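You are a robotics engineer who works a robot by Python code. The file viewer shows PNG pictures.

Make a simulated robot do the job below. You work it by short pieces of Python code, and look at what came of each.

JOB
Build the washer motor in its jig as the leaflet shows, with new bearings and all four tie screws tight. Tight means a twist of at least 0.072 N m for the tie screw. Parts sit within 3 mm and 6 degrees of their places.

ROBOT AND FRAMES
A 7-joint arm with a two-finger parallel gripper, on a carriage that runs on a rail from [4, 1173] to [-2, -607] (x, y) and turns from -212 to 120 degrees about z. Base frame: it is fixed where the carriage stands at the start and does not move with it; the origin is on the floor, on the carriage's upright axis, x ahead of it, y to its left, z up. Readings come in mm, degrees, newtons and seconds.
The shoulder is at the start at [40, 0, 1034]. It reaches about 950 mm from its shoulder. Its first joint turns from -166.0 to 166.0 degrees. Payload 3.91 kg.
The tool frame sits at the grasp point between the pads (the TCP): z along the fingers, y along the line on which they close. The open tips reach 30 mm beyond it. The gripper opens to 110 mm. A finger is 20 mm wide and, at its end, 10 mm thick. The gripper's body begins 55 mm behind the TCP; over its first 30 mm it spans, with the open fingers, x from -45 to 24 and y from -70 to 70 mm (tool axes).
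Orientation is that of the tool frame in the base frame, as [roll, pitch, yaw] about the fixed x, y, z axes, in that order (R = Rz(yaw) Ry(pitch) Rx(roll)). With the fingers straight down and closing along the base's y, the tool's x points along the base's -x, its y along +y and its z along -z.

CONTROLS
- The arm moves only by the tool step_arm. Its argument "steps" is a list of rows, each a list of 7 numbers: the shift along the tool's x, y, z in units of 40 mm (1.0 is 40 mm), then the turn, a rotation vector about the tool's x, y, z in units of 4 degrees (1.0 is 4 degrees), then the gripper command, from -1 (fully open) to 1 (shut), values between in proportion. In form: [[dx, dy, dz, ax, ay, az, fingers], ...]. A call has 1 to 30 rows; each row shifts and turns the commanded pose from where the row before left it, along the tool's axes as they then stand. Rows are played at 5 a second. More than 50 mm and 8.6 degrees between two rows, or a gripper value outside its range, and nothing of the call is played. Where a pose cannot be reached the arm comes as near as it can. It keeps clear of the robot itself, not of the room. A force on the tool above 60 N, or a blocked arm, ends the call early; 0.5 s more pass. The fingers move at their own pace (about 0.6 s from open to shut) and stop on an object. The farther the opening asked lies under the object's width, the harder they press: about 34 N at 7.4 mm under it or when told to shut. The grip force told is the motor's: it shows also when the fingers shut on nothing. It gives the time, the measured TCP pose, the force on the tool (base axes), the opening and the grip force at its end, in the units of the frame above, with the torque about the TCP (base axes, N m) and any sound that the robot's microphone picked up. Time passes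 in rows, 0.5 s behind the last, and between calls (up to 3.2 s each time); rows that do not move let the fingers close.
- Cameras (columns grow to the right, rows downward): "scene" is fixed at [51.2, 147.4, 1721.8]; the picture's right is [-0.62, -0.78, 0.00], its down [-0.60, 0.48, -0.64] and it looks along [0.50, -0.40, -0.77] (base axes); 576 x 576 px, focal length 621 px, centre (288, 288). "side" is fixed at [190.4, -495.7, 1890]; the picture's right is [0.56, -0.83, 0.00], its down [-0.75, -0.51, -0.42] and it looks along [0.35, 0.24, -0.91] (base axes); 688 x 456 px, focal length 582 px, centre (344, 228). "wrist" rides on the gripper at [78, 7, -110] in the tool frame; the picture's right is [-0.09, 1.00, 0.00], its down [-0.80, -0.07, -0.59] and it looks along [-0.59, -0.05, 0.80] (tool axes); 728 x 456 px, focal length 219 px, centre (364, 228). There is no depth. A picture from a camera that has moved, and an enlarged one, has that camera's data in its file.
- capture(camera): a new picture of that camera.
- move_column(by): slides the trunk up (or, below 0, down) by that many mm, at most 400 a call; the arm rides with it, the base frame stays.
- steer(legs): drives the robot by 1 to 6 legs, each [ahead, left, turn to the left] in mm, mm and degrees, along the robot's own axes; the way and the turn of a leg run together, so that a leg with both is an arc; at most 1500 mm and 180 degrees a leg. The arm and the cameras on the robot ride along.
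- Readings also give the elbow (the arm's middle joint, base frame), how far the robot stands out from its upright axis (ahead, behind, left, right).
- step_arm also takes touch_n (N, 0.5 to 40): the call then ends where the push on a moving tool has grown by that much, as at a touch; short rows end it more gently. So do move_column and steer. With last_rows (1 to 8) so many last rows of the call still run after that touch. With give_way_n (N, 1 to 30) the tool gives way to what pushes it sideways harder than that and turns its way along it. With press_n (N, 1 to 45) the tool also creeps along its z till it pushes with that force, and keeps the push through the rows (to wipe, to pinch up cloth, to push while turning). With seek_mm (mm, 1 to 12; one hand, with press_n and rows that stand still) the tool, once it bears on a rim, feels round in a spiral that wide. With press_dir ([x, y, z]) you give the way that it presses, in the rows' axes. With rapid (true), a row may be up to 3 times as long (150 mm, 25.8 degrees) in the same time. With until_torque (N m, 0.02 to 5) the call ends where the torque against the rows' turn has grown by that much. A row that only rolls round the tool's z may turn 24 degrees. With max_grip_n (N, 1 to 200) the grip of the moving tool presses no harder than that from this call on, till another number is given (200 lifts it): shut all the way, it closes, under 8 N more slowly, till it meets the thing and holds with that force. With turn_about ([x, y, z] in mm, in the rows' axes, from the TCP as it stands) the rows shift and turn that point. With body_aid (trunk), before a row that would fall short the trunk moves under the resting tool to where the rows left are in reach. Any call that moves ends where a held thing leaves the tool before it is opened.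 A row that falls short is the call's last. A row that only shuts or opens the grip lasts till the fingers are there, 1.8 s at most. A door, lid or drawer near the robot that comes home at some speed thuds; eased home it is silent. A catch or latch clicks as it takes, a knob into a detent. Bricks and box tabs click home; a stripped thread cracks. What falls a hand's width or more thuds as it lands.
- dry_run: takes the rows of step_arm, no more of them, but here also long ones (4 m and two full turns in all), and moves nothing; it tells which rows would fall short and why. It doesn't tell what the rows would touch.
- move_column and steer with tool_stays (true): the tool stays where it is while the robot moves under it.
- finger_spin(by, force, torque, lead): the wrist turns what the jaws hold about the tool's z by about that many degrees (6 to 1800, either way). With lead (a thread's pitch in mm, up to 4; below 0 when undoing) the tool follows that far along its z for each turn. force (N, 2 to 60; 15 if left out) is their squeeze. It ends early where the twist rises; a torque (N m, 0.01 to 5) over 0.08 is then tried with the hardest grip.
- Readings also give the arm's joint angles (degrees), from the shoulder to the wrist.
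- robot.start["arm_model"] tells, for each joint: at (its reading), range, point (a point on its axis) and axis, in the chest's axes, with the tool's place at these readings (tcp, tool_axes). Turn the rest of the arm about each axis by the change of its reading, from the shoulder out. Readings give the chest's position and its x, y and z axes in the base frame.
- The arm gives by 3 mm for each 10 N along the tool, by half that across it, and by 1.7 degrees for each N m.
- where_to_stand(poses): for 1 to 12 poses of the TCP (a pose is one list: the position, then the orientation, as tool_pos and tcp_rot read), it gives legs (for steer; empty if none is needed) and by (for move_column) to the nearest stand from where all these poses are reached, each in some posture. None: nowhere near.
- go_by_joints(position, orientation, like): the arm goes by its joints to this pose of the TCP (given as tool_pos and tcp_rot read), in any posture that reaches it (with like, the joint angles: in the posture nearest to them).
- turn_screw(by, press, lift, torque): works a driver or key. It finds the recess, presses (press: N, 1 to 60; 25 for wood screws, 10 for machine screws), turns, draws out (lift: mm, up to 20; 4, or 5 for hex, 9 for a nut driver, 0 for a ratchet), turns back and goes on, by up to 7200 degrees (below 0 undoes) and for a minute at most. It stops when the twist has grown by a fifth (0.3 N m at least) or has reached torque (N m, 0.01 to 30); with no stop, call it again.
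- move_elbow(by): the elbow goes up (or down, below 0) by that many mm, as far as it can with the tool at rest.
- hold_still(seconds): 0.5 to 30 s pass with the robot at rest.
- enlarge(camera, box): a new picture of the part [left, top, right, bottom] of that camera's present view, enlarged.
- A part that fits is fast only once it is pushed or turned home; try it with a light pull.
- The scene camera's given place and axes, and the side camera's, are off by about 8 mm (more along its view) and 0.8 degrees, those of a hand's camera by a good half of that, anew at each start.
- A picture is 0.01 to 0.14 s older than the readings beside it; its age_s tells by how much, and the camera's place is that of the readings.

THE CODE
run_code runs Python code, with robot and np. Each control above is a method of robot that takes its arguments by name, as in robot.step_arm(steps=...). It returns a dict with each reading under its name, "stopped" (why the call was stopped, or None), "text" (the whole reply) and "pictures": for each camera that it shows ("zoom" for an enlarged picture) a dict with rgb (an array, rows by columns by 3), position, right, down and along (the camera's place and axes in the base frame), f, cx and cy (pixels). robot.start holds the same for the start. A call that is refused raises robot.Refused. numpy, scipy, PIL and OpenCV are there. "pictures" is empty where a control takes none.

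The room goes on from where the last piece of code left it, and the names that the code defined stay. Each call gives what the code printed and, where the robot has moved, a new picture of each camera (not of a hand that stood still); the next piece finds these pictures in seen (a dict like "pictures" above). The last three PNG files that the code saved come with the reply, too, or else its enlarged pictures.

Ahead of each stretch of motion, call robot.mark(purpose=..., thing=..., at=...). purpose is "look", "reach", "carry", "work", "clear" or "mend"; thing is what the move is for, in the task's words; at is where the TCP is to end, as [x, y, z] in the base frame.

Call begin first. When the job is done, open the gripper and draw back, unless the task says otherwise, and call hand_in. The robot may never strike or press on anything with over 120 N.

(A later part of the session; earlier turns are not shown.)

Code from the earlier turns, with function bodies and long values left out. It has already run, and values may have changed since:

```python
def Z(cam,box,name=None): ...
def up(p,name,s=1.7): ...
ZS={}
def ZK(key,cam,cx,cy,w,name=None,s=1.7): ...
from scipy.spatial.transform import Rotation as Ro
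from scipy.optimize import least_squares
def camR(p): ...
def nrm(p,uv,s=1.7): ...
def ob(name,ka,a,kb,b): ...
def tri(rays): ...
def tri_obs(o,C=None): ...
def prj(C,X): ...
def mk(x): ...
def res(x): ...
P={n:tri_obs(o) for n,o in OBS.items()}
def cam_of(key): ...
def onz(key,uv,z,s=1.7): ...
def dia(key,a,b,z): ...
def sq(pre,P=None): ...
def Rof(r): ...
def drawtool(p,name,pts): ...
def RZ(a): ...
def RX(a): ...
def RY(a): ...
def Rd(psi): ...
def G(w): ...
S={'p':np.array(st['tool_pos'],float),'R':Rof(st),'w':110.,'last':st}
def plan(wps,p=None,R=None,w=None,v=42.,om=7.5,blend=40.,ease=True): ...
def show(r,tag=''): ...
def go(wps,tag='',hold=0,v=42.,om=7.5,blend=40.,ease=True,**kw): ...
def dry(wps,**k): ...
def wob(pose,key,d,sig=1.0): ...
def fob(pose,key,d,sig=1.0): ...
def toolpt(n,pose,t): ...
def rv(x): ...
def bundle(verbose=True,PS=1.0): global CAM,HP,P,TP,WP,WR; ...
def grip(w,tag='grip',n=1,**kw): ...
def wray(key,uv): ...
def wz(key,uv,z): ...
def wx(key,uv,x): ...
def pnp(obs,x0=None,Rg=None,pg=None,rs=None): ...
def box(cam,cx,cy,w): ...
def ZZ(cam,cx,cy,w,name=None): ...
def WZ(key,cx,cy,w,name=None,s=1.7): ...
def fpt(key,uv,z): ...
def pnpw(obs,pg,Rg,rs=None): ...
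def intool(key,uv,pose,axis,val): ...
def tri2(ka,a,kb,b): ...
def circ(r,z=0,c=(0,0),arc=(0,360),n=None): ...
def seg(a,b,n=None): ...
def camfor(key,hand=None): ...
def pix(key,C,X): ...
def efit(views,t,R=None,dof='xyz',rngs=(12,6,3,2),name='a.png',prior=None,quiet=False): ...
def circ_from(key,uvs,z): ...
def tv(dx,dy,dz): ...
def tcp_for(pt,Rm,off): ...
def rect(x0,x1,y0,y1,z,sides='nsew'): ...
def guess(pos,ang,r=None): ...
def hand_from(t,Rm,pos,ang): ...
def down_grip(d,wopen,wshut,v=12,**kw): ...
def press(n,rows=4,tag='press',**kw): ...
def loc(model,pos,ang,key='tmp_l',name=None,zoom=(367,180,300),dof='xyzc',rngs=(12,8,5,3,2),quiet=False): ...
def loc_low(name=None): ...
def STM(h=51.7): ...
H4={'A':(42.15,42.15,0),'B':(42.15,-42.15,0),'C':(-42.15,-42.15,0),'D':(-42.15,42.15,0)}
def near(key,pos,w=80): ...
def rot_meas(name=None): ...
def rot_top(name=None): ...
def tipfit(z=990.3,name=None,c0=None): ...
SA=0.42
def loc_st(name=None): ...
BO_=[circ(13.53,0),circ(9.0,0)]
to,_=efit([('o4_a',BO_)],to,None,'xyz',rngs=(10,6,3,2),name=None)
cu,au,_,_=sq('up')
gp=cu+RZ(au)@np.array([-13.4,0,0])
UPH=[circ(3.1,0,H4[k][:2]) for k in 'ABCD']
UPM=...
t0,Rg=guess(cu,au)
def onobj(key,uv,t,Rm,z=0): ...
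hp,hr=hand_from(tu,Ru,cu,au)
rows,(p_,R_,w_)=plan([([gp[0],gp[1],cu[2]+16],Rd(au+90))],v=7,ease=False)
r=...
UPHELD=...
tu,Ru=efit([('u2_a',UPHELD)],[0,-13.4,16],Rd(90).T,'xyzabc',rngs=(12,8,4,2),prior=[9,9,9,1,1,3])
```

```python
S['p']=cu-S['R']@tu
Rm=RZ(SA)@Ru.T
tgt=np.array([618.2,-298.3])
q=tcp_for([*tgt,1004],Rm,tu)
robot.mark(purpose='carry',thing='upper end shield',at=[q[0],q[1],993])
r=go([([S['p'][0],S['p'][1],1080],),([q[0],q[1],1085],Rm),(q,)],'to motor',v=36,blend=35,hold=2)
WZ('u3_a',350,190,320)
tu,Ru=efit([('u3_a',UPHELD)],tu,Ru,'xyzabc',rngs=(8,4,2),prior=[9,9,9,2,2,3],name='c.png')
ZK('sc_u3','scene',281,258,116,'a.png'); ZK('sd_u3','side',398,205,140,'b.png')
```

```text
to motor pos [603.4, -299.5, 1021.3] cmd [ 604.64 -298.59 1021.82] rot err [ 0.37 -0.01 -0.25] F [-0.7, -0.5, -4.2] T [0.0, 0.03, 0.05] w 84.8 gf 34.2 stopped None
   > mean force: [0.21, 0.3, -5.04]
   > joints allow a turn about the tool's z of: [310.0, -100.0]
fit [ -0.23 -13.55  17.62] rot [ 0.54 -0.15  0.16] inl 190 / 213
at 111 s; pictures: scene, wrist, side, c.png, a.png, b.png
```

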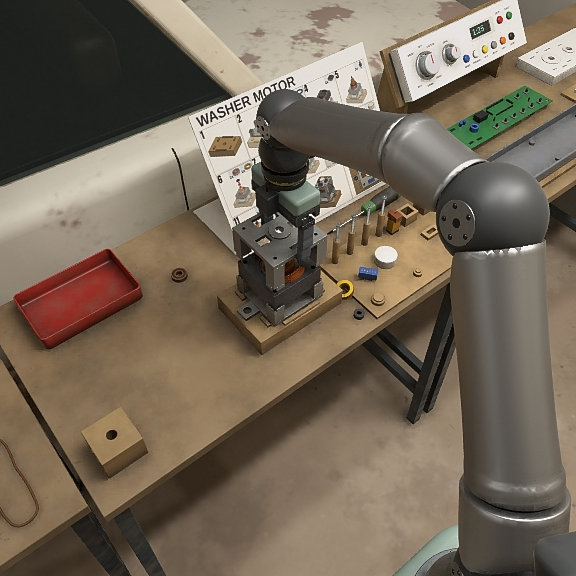

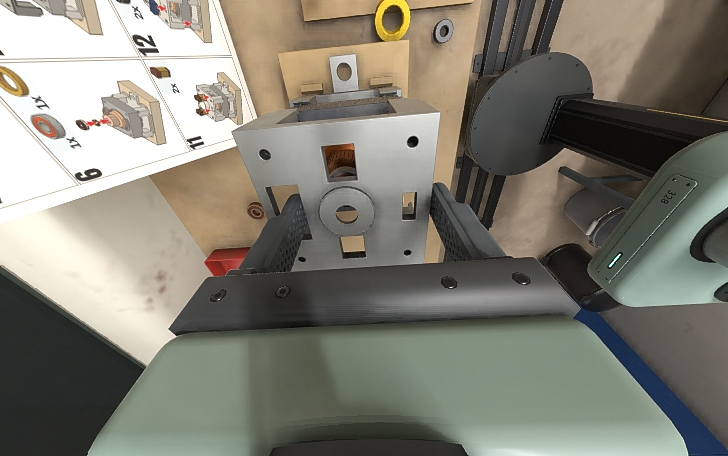

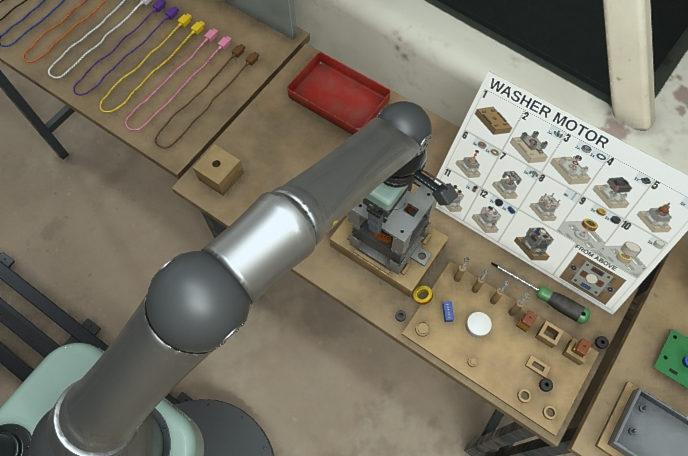

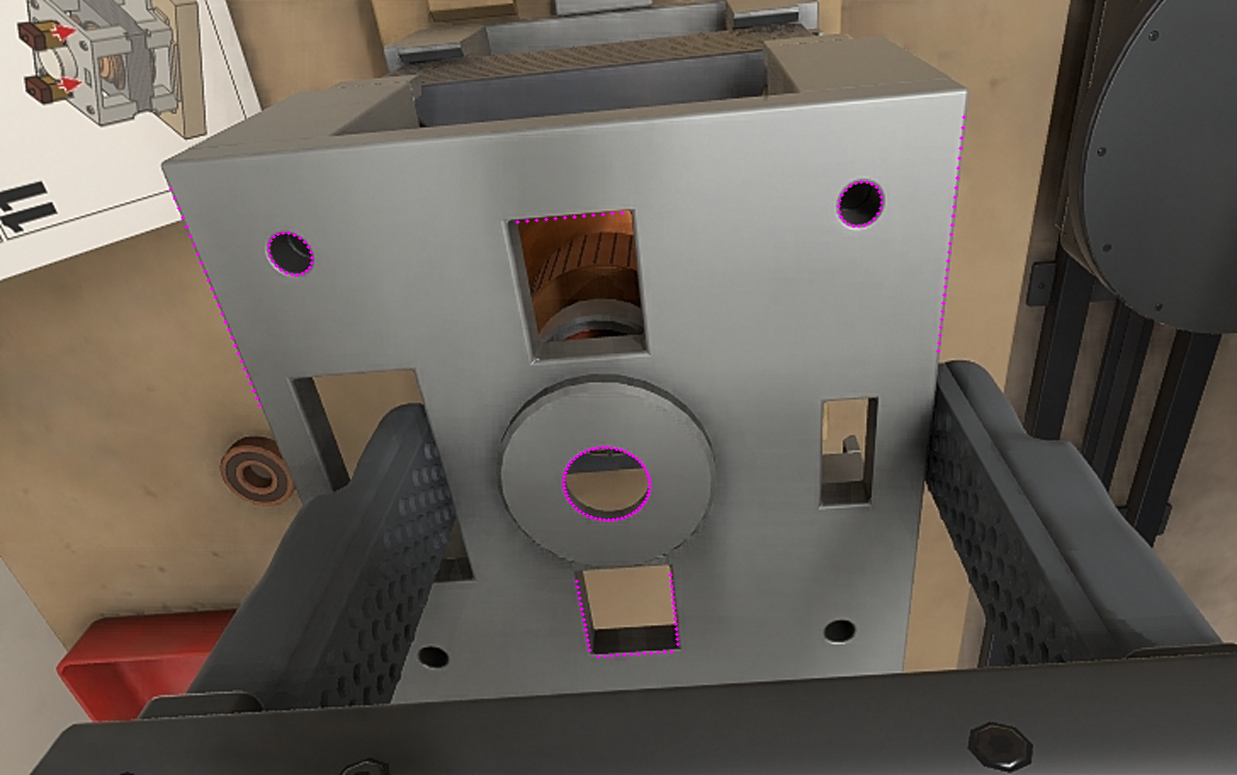

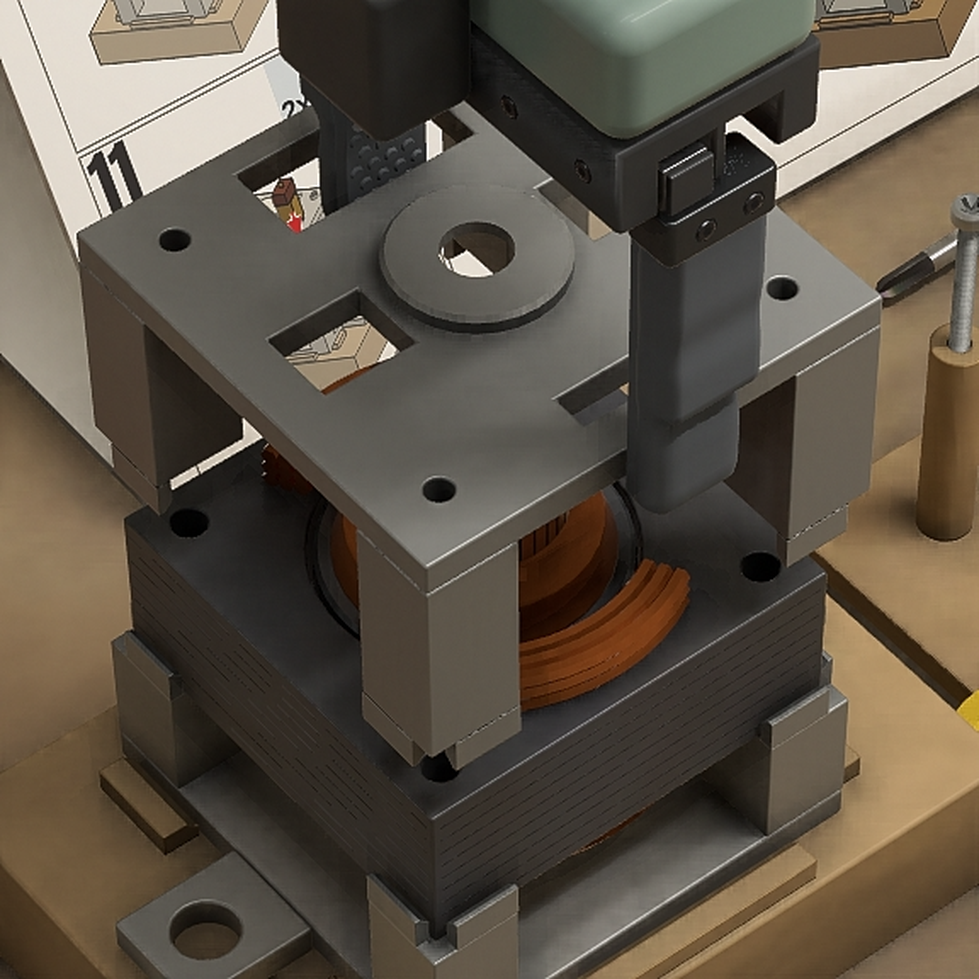

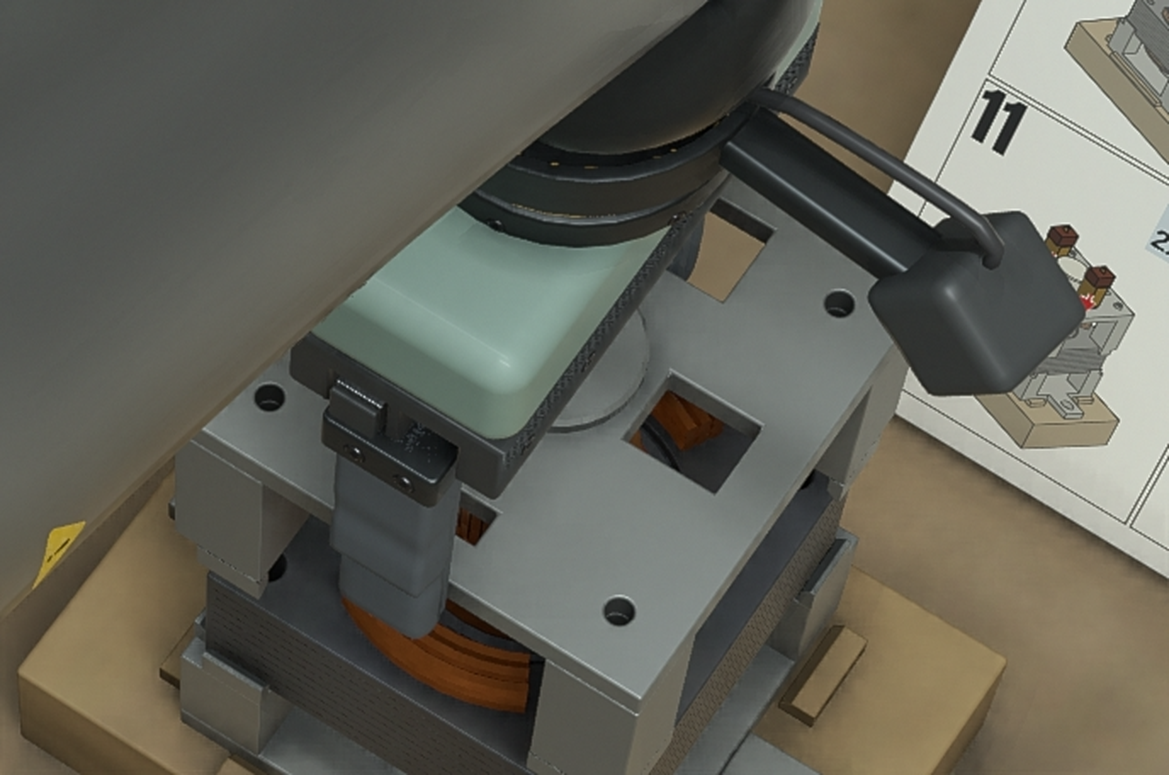

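```python
def up_meas(z,sc='ACD',sd='BCD',name=None,rngs=(10,6,3,2),c=None,extra=True):
    ZK('sc_u','scene',281,258,116); ZK('sd_u','side',398,205,140)
    ms=[circ(3.15,0,H4[k][:2]) for k in sc]+([circ(7.4,3.7)] if extra else []); md=[circ(3.15,0,H4[k][:2]) for k in sd]
    t,Rq=efit([('sc_u',ms),('sd_u',md)],[*(tgt if c is None else c),z],RZ(SA),'xyzabc',rngs=rngs,name=name)
    print('rot',np.degrees(Ro.from_matrix(Rq).as_rotvec())); return t,Rq
print(pnpw([(H4['A'],'sc_u3',(175,240)),(H4['C'],'sc_u3',(782,288)),(H4['D'],'sc_u3',(439,489)),(H4['B'],'sd_u3',(839,303)),(H4['C'],'sd_u3',(620,610)),(H4['D'],'sd_u3',(270,397))],np.r_[tgt,1003],np.eye(3)))
t,Rq=up_meas(1003.5,c=[617,-299.5])
print('feet',t+Rq@[0,0,-60])
```

```text
(array([ 615.63, -298.23, 1003.07]), array([-0.  , -0.02,  0.  ]), np.float64(0.8089663645903924))
fit [ 615.48 -298.31 1003.12] rot [-0.16 -0.14 -0.56] inl 193 / 209
rot [-0.16 -0.14 -0.14]
feet [ 615.63 -298.48  943.12]
at 111 s; pictures: 271_zoom.png, 272_zoom.png
```

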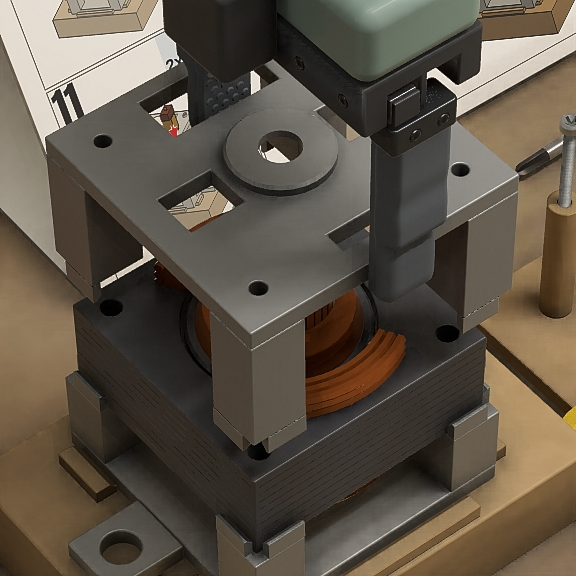

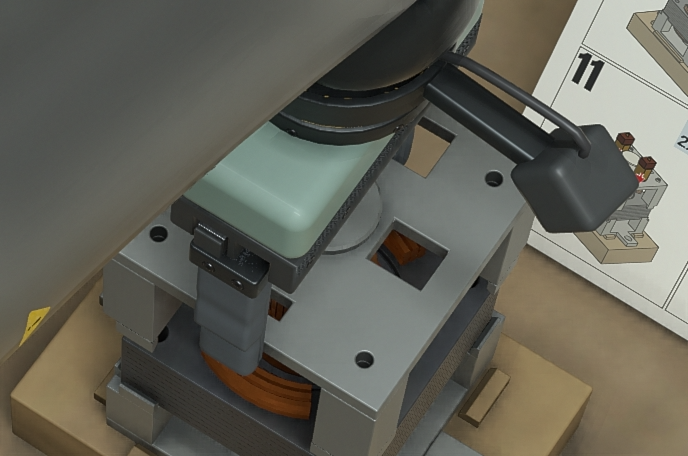

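```python
p0=S['p'].copy()
r=go([(p0+[2.4,0,-3],rv([0.05,0.05,0.45])@S['R']),(p0+[2.4,0,-17],)],'lower',v=5,blend=1,ease=False,touch_n=5)
t,Rq=up_meas(986)
```

```text
lower pos [606.2, -300.7, 1004.0] cmd [ 607.04 -298.59 1004.82] rot err [ 0.42  0.05 -0.3 ] F [-0.1, -0.4, -5.1] T [0.01, 0.07, -0.02] w 84.8 gf 34.1 stopped None
   > joints allow a turn about the tool's z of: [310.0, -100.0]
fit [ 618.91 -299.04  986.67] rot [-0.12 -0.01 -0.05] inl 205 / 209
rot [-0.12 -0.01  0.37]
at 112 s; pictures: scene, wrist, side, 274_zoom.png, 275_zoom.png
```

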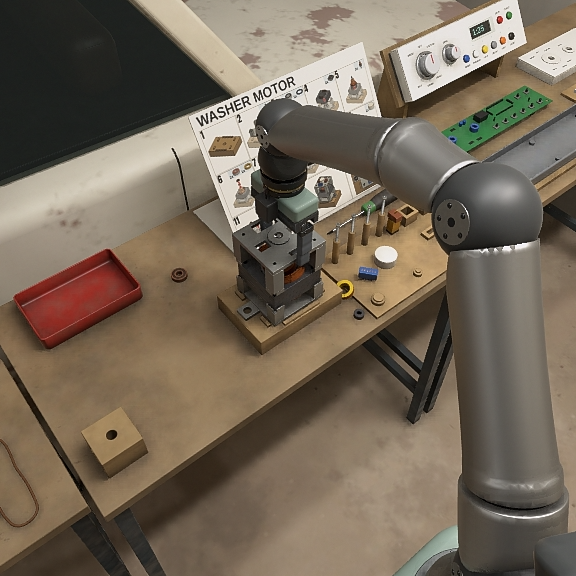

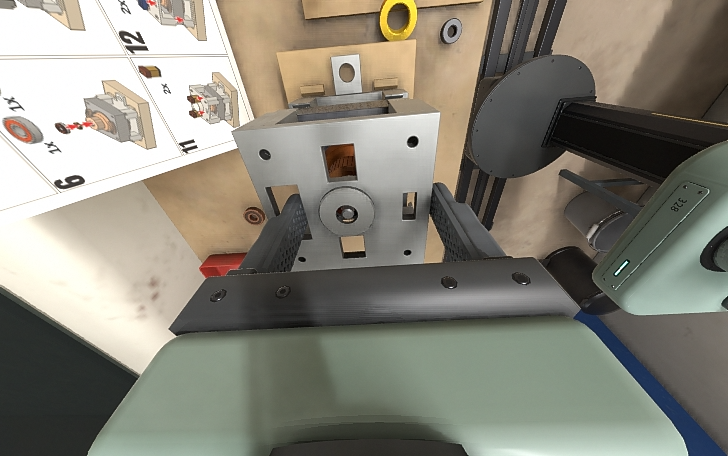

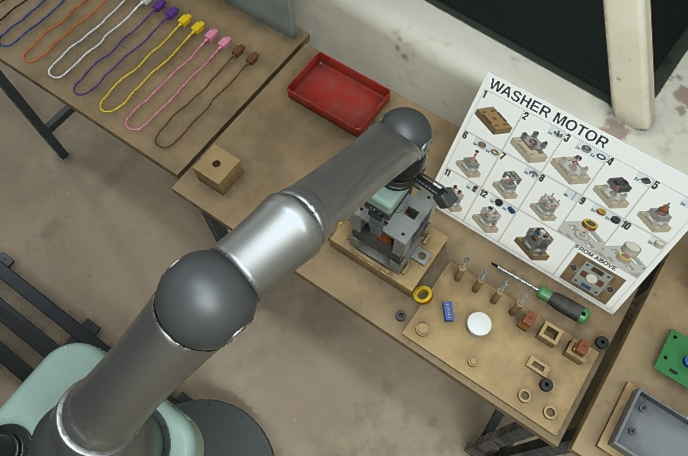

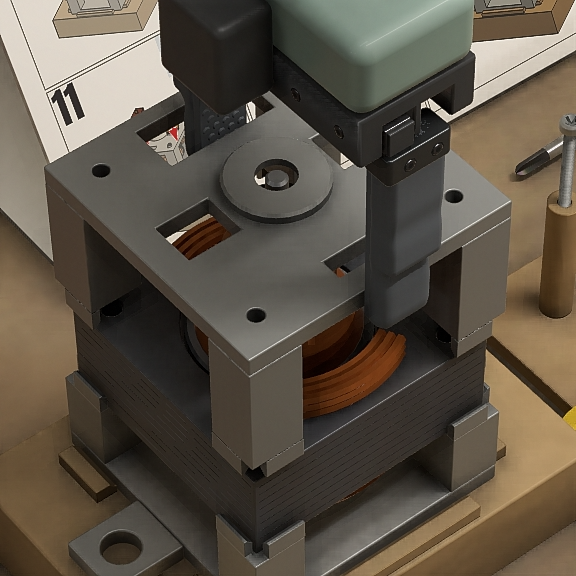

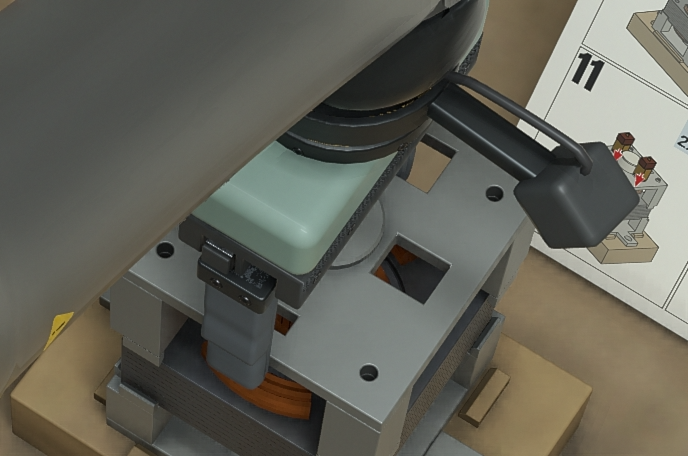

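```python
p0=S['p'].copy()
r=go([(p0+[-0.55,0.6,-2],),(p0+[-0.55,0.6,-20],)],'seat',v=3,blend=1,ease=False,touch_n=12)
t,Rq=up_meas(S['last']['tool_pos'][2]-17.6,name='a.png')
```

```text
seat pos [606.7, -299.5, 992.9] cmd [ 606.7 -299.5  992.9] rot err [ 0.42 -0.05 -0.4 ] F [-0.4, 0.1, -2.7] T [-0.1, -0.03, 0.06] w 84.8 gf 34.2 stopped stopped in row 7: the force on the tool changed by as much as was asked; the commanded pose now lies on the row's line, as far along as the tool got
   > joints allow a turn about the tool's z of: [310.0, -100.0]
   > stopped in row 7: the force on the tool changed by as much as was asked; the commanded pose now lies on the row's line, as far along as the tool got
fit [ 618.56 -298.57  974.85] rot [ 0.02 -0.09 -0.02] inl 197 / 209
rot [ 0.02 -0.09  0.4 ]
at 114 s; pictures: scene, wrist, side, a.png, ya.png
```

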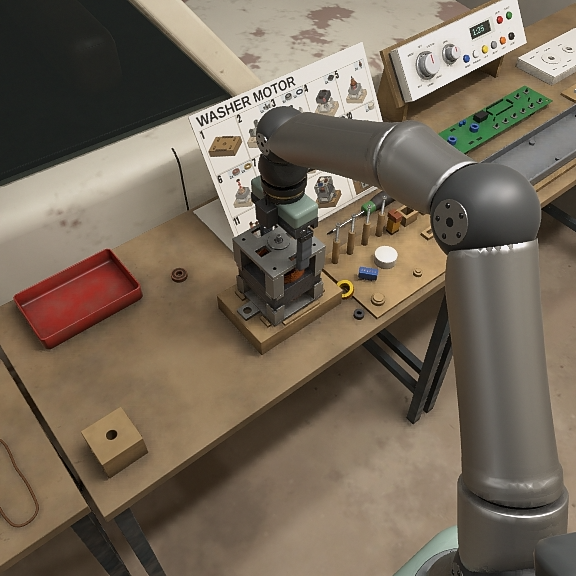

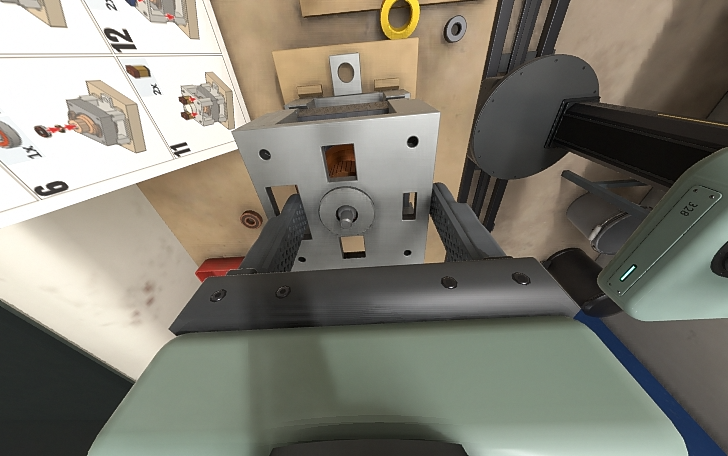

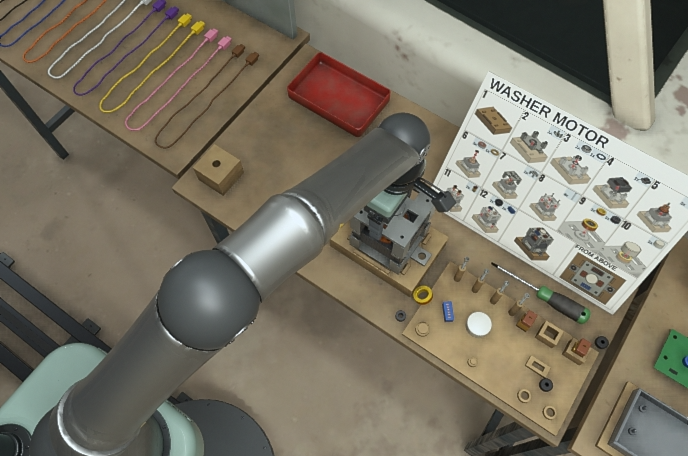

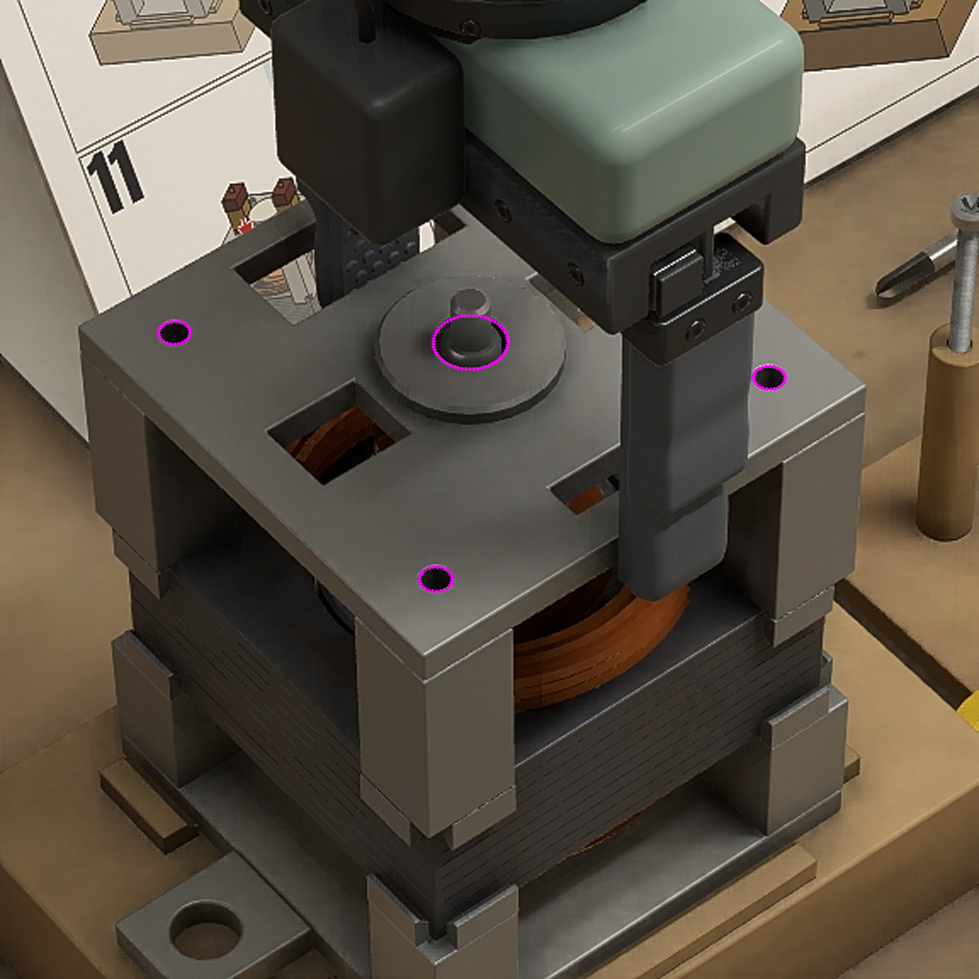

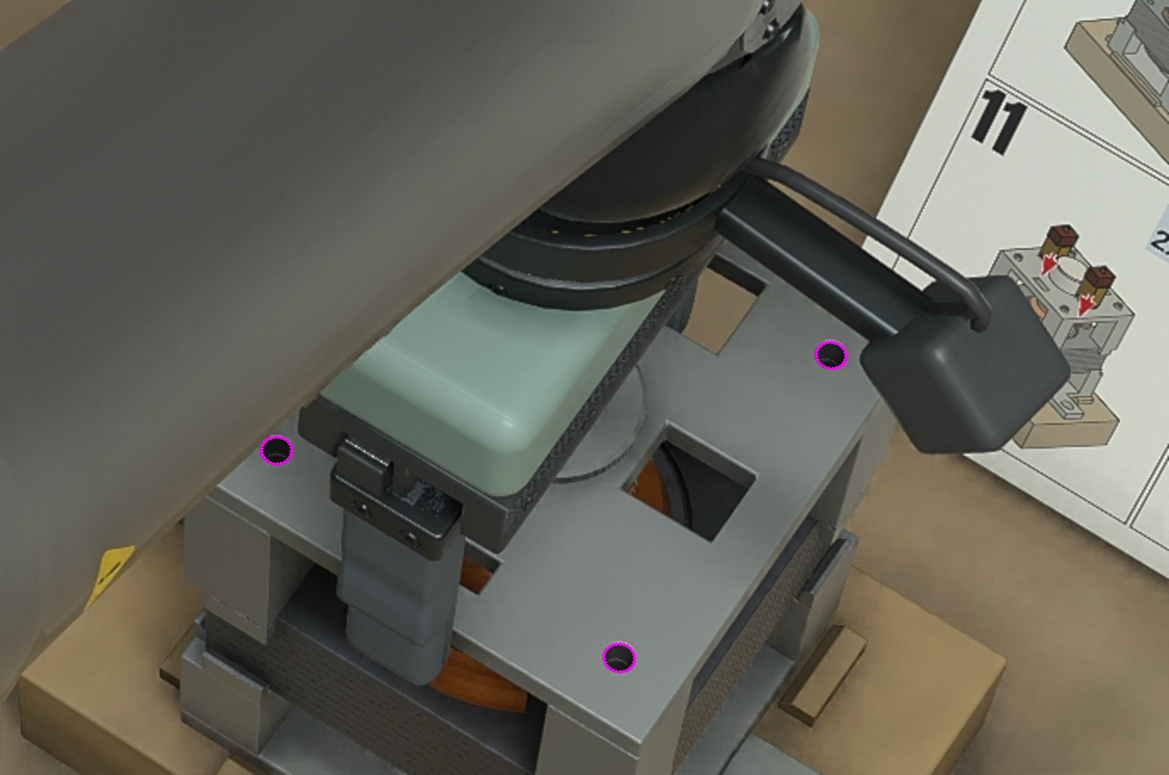

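```python
p0=S['p'].copy()
r=go([(p0+[0,0,-6],)],'press',v=4,ease=False,hold=1)
t,Rq=up_meas(974.6,rngs=(4,2))
r=go([(p0+[0,0,-1.5],)],'ease',v=6,ease=False)
robot.mark(purpose='clear',thing='upper end shield',at=[606,-299,1040])
r=grip(92,'open')
S['p']=np.array([605.5,-298.6,991.5])
r=go([([605.5,-298.6,1012],None,92),([607,-300,1040],None,70)],'up',v=25,blend=5)
robot.mark(purpose='reach',thing='tie screw 1',at=[632,-529.3,938])
r=robot.steer(legs=[[0,-220,0]])
S.update(p=np.array(r['tool_pos'],float),R=Rof(r)); show(r,'steer'); print(r['robot x, y, heading'],r['chest position'])
t,Rq=up_meas(974.6,sc='ABCD',sd='ABCD',rngs=(4,2),name='a.png')
```

```text
press pos [606.7, -299.5, 992.9] cmd [ 606.7 -299.5  986.9] rot err [ 0.42 -0.05 -0.4 ] F [-0.7, -0.4, 10.8] T [0.03, 0.65, -0.01] w 84.8 gf 33.7 stopped None
   > joints allow a turn about the tool's z of: [310.0, -100.0]
fit [ 618.51 -298.5   974.84] rot [-0.02 -0.09 -0.04] inl 193 / 209
rot [-0.02 -0.09  0.38]
ease pos [606.7, -299.4, 992.9] cmd [ 606.7 -299.5  991.4] rot err [ 0.42 -0.05 -0.4 ] F [0.2, -0.2, 1.3] T [0.19, 0.26, 0.02] w 84.8 gf 33.8 stopped None
   > joints allow a turn about the tool's z of: [310.0, -100.0]
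open pos [606.8, -299.5, 993.1] cmd [ 606.7 -299.5  991.4] rot err [ 0.42 -0.05 -0.3 ] F [0.7, -0.4, 0.1] T [0.02, 0.01, 0.01] w 91.5 gf 0.0 stopped None
   > mean force: [-0.02, -0.14, -1.0]
   > joints allow a turn about the tool's z of: [310.0, -100.0]
up pos [607.7, -299.7, 1040.5] cmd [ 607. -300. 1040.] rot err [ 0.42 -0.05  0.1 ] F [-0.3, 0.2, 0.0] T [0.01, -0.03, 0.01] w 69.6 gf 0.0 stopped None
   > joints allow a turn about the tool's z of: [310.0, -100.0]
steer pos [608.3, -513.6, 1039.3] cmd [ 608.3 -513.6 1039.3] rot err [0. 0. 0.] F [-0.2, 0.5, -0.5] T [0.02, -0.02, 0.03] w 69.6 gf 0.0 stopped None
[-1.6, -369.0, 0.2] [-1.5, -364.5, 1033.0]
fit [ 618.52 -298.51  974.75] rot [-0.    0.03 -0.03] inl 241 / 259
rot [-0.    0.03  0.39]
at 119 s; pictures: scene, wrist, side, a.png, ya.png
```

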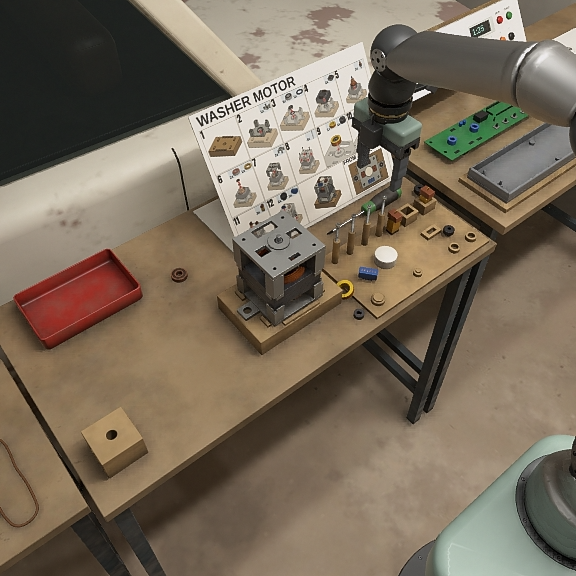

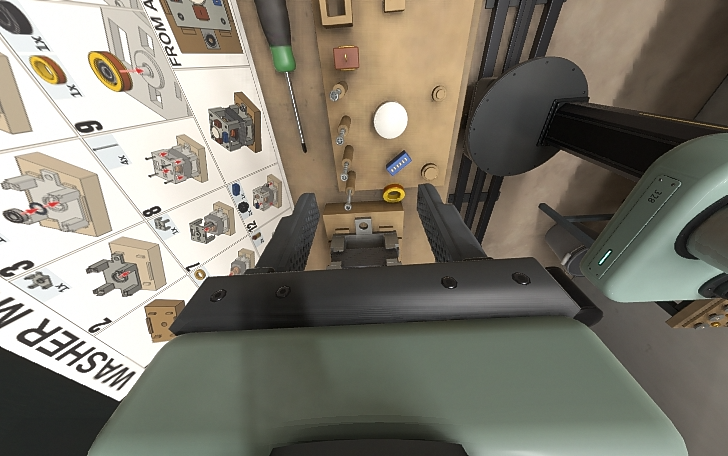

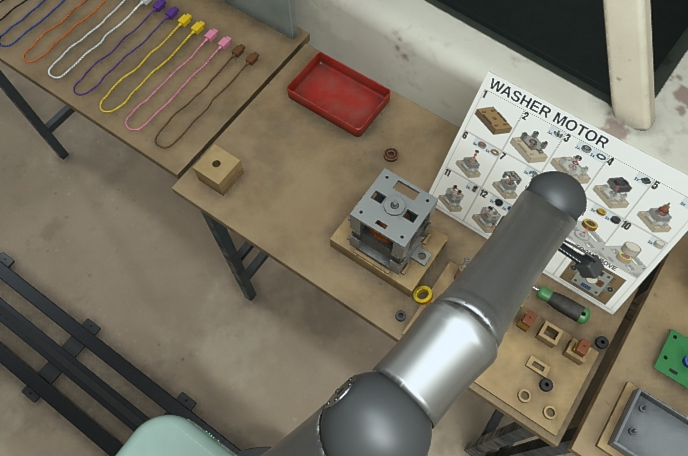

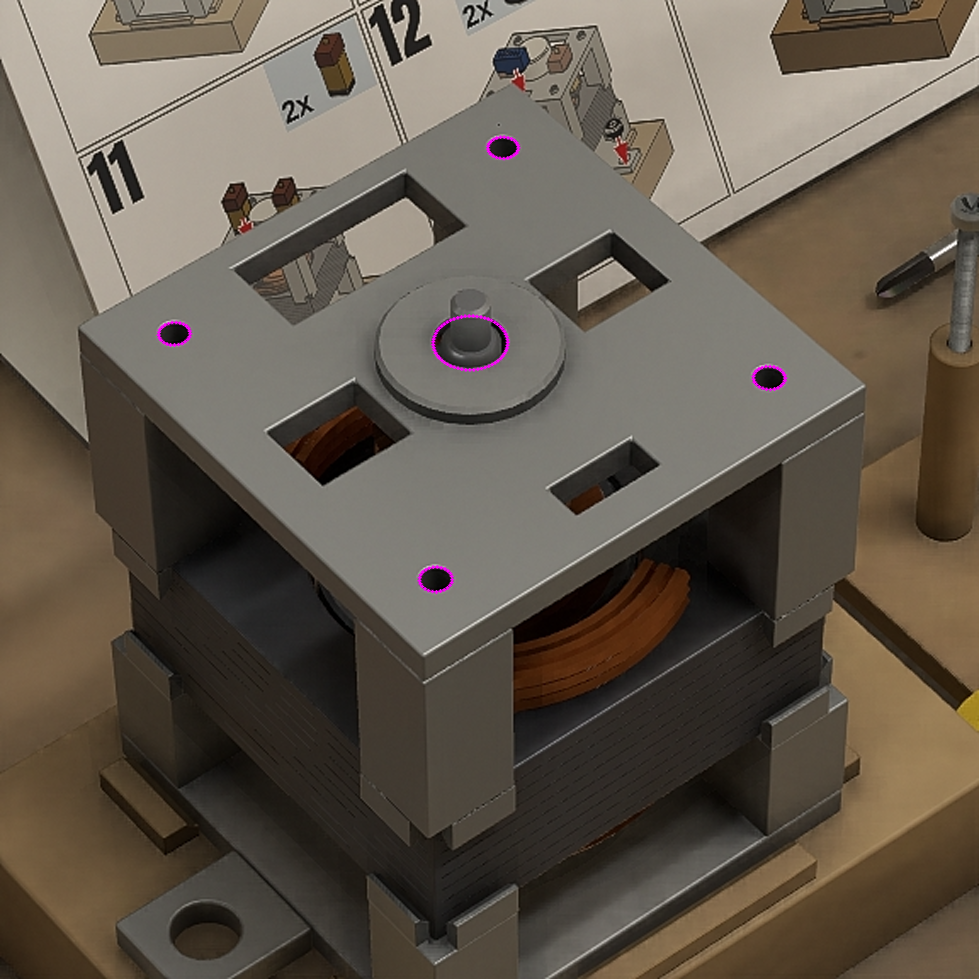

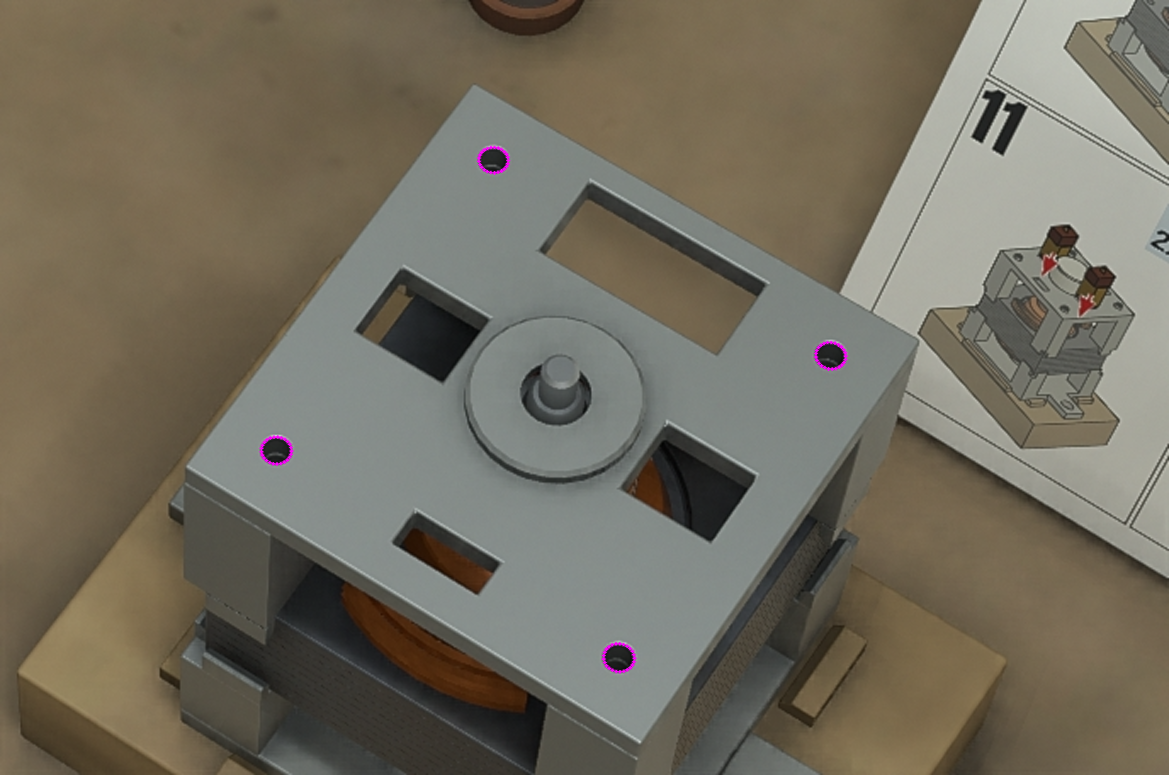

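```python
UC=t.copy(); UA=0.39
HOLE={k:UC+RZ(UA)@np.array(H4[k]) for k in 'ABCD'}
sp=P['scr3']
r=go([([sp[0],sp[1],985],Rd(90),20),([sp[0],sp[1],sp[2]+37],None,18)],'to screw',blend=20,hold=1)
WZ('c1_a',367,190,122,'a.png')
```

```text
to screw pos [632.3, -529.2, 949.9] cmd [ 632.08 -529.28  949.71] rot err [ 0.1 -0.1  0.2] F [0.0, 0.0, 0.2] T [0.01, 0.0, 0.03] w 18.3 gf 0.1 stopped None
   > joints allow a turn about the tool's z of: [310.0, -100.0]
at 121 s; pictures: scene, wrist, side, a.png
```

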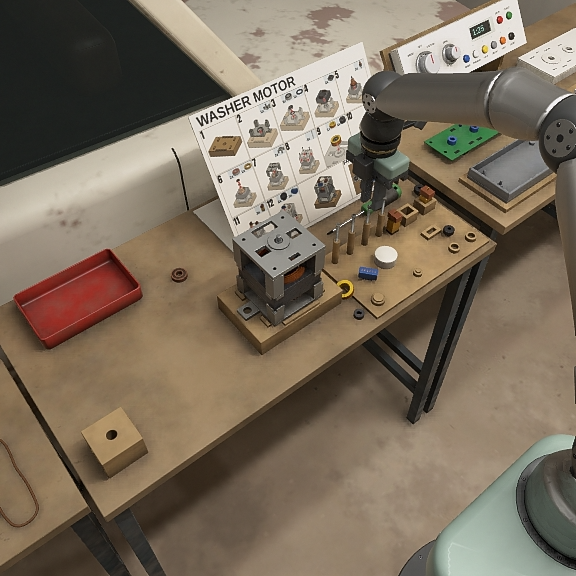

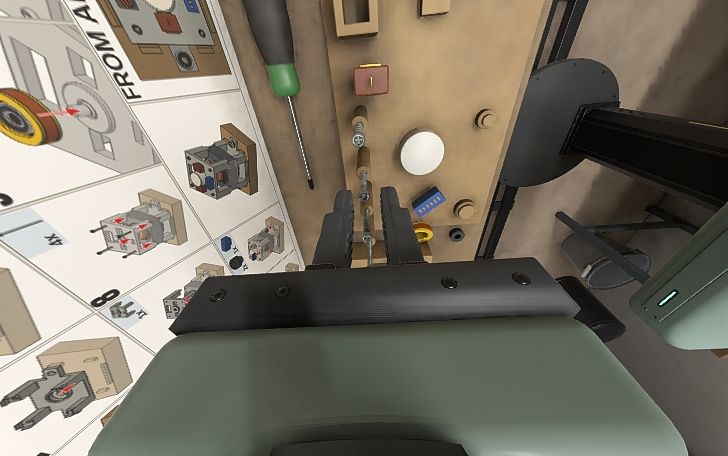

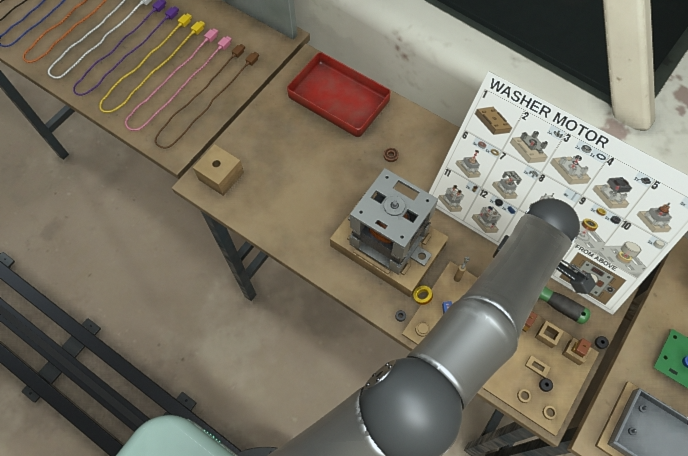

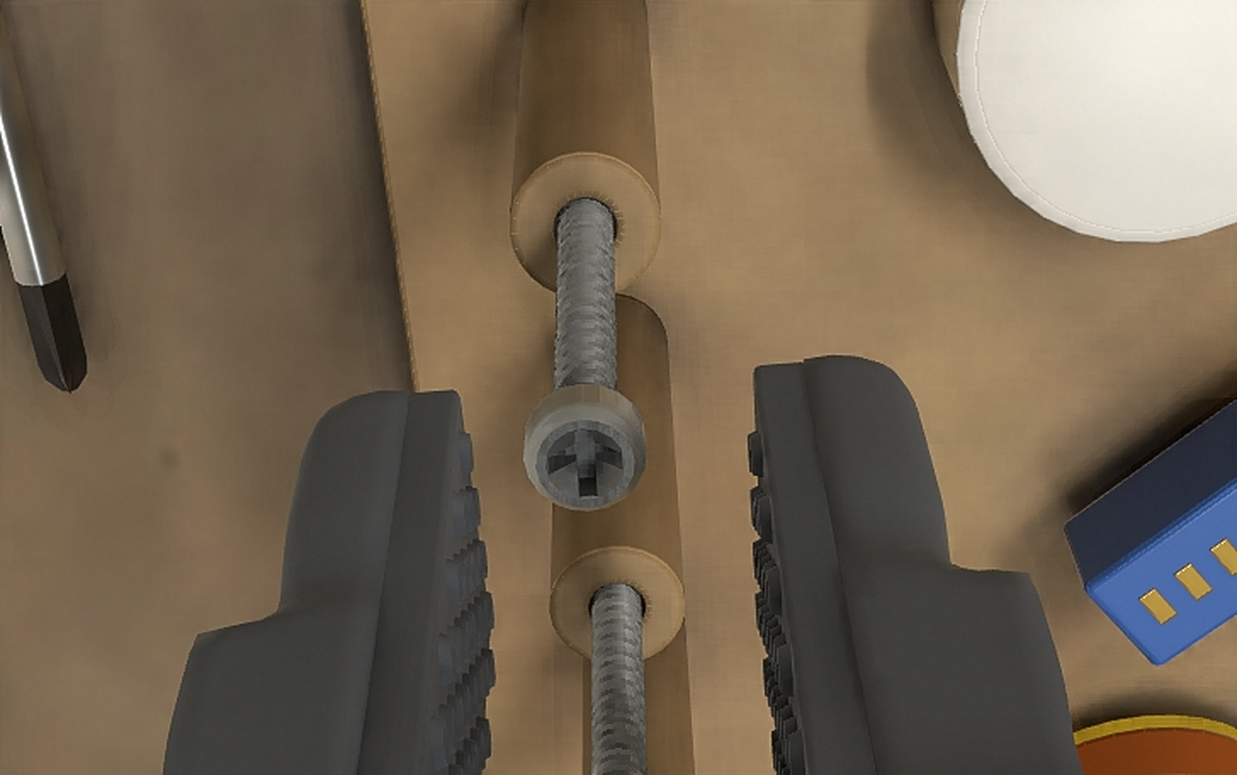

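```python
WZ('c1_b',385,190,220)
def loc_pts(key,names,name=None):
    els=[]
    for n,(rr,dz) in names.items():
        els.append(circ(rr,P[n][2]+dz-900,P[n][:2]-[632,-500]))
    t0,Rg=guess([632,-500,900],0); Rg=rv([-0.12,0.1,0])@Rg
    t,Rm_=efit([(key,els)],t0,Rg,'xyz',rngs=(12,8,4,2),name=name)
    hp,hr=hand_from(t,Rm_,[632,-500,900],0); print('hand',hp,'read',S['last']['tool_pos']); return hp,hr
print(circ_from('c1_a',[(537,465),(586,420),(636,465),(587,510)],37.2),circ_from('c1_a',[(524,445),(585,383),(646,445)],41),circ_from('c1_a',[(510,225),(585,153),(661,225)],70.5))
up(ZS['c1_b'],'a.png')
```

```text
(array([-0.7, -2.2, 37.2]), np.float64(3.731373900034845)) (array([-0.47, -2.29, 41.  ]), np.float64(4.662418230658707)) (array([ 4.24, -1.81, 70.5 ]), np.float64(6.441246468300199))
at 121 s; pictures: a.png
```

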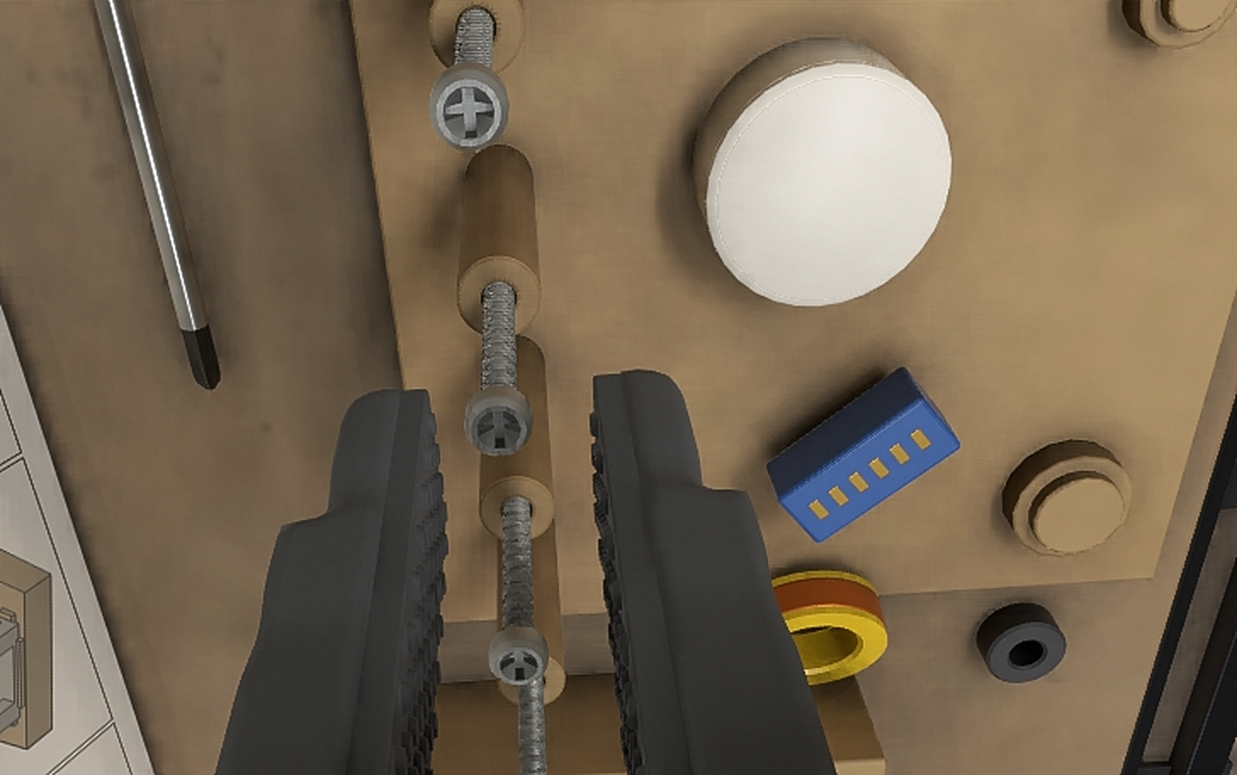

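```python
def hand_pts(key,d,rs=0.15):
    r=S['last']; hr0=Rof(r)@rv([0.12,-0.1,0]); hp0=np.array(r['tool_pos'],float)
    def f(x):
        hr=rv(x[3:])@hr0; hp=hp0+x[:3]
        e=np.concatenate([(prj((WP,WR),hr.T@((P[n] if isinstance(n,str) else np.array(n))-hp))-nrm(ZS[key],uv))*ZS[key]['f']*1.7/1.5 for n,uv in d])
        return np.r_[e,x[3:]/rs]
    q=least_squares(f,np.zeros(6)); print('res',q.fun*1.5)
    return hp0+q.x[:3],rv(q.x[3:])@hr0
hp,hr=hand_pts('c1_b',[('scr4',(469,113)),('scr3',(498,431)),('scr2',(519,664)),('mag',(1025,653)),('peg1',(1078,513))])
print(hp,hr.T@(P['scr3']-hp))
print(tri2('sc_sm2',(482,462),'sd_sm2',(641,324)))
```

```text
res [-0.44  0.25  0.9  -0.9  -0.46  0.5   0.49 -0.44 -0.4   0.7   0.33  0.16 -0.05]
[ 629.77 -529.06  948.24] [ 0.37 -2.18 35.54]
[ 631.83 -529.25  869.46]
at 121 s; pictures: none, as the robot has not moved
```

```python
S['p']=hp.copy(); S['R']=hr.copy()
rows,(p_,R_,w_)=plan([(tv(0.35,-2.0,3),Rd(90)),(tv(0.35,-2.0,10.8),)],v=6,blend=1,ease=False)
r=robot.step_arm(steps=rows+[[0,0,0,0,0,0,G(18)]]); S.update(p=p_,R=R_); show(r,'down')
WZ('c2_b',385,195,220,'a.png')
HEAD=[circ(3.62,0),circ(4.6,-1.05,arc=(-100,100))]
WZ('c2_a',367,200,122)
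th,_=efit([('c2_a',[circ(3.62,0,arc=(110,250)),circ(4.6,4.0,arc=(-60,60))])],[0,0,24.8],None,'xy',rngs=(20,10,5,2),name='b.png')
```

```text
down pos [633.1, -528.9, 938.8] cmd [ 631.81 -529.36  937.44] rot err [-0.4  0.2 -0.3] F [0.6, -0.1, 1.1] T [-0.01, -0.01, -0.02] w 18.3 gf 0.1 stopped None
   > joints allow a turn about the tool's z of: [310.0, -100.0]
fit [ 0.1  -0.21 24.8 ] rot [0. 0. 0.] inl 25 / 32
at 122 s; pictures: scene, wrist, side, a.png, b.png
```

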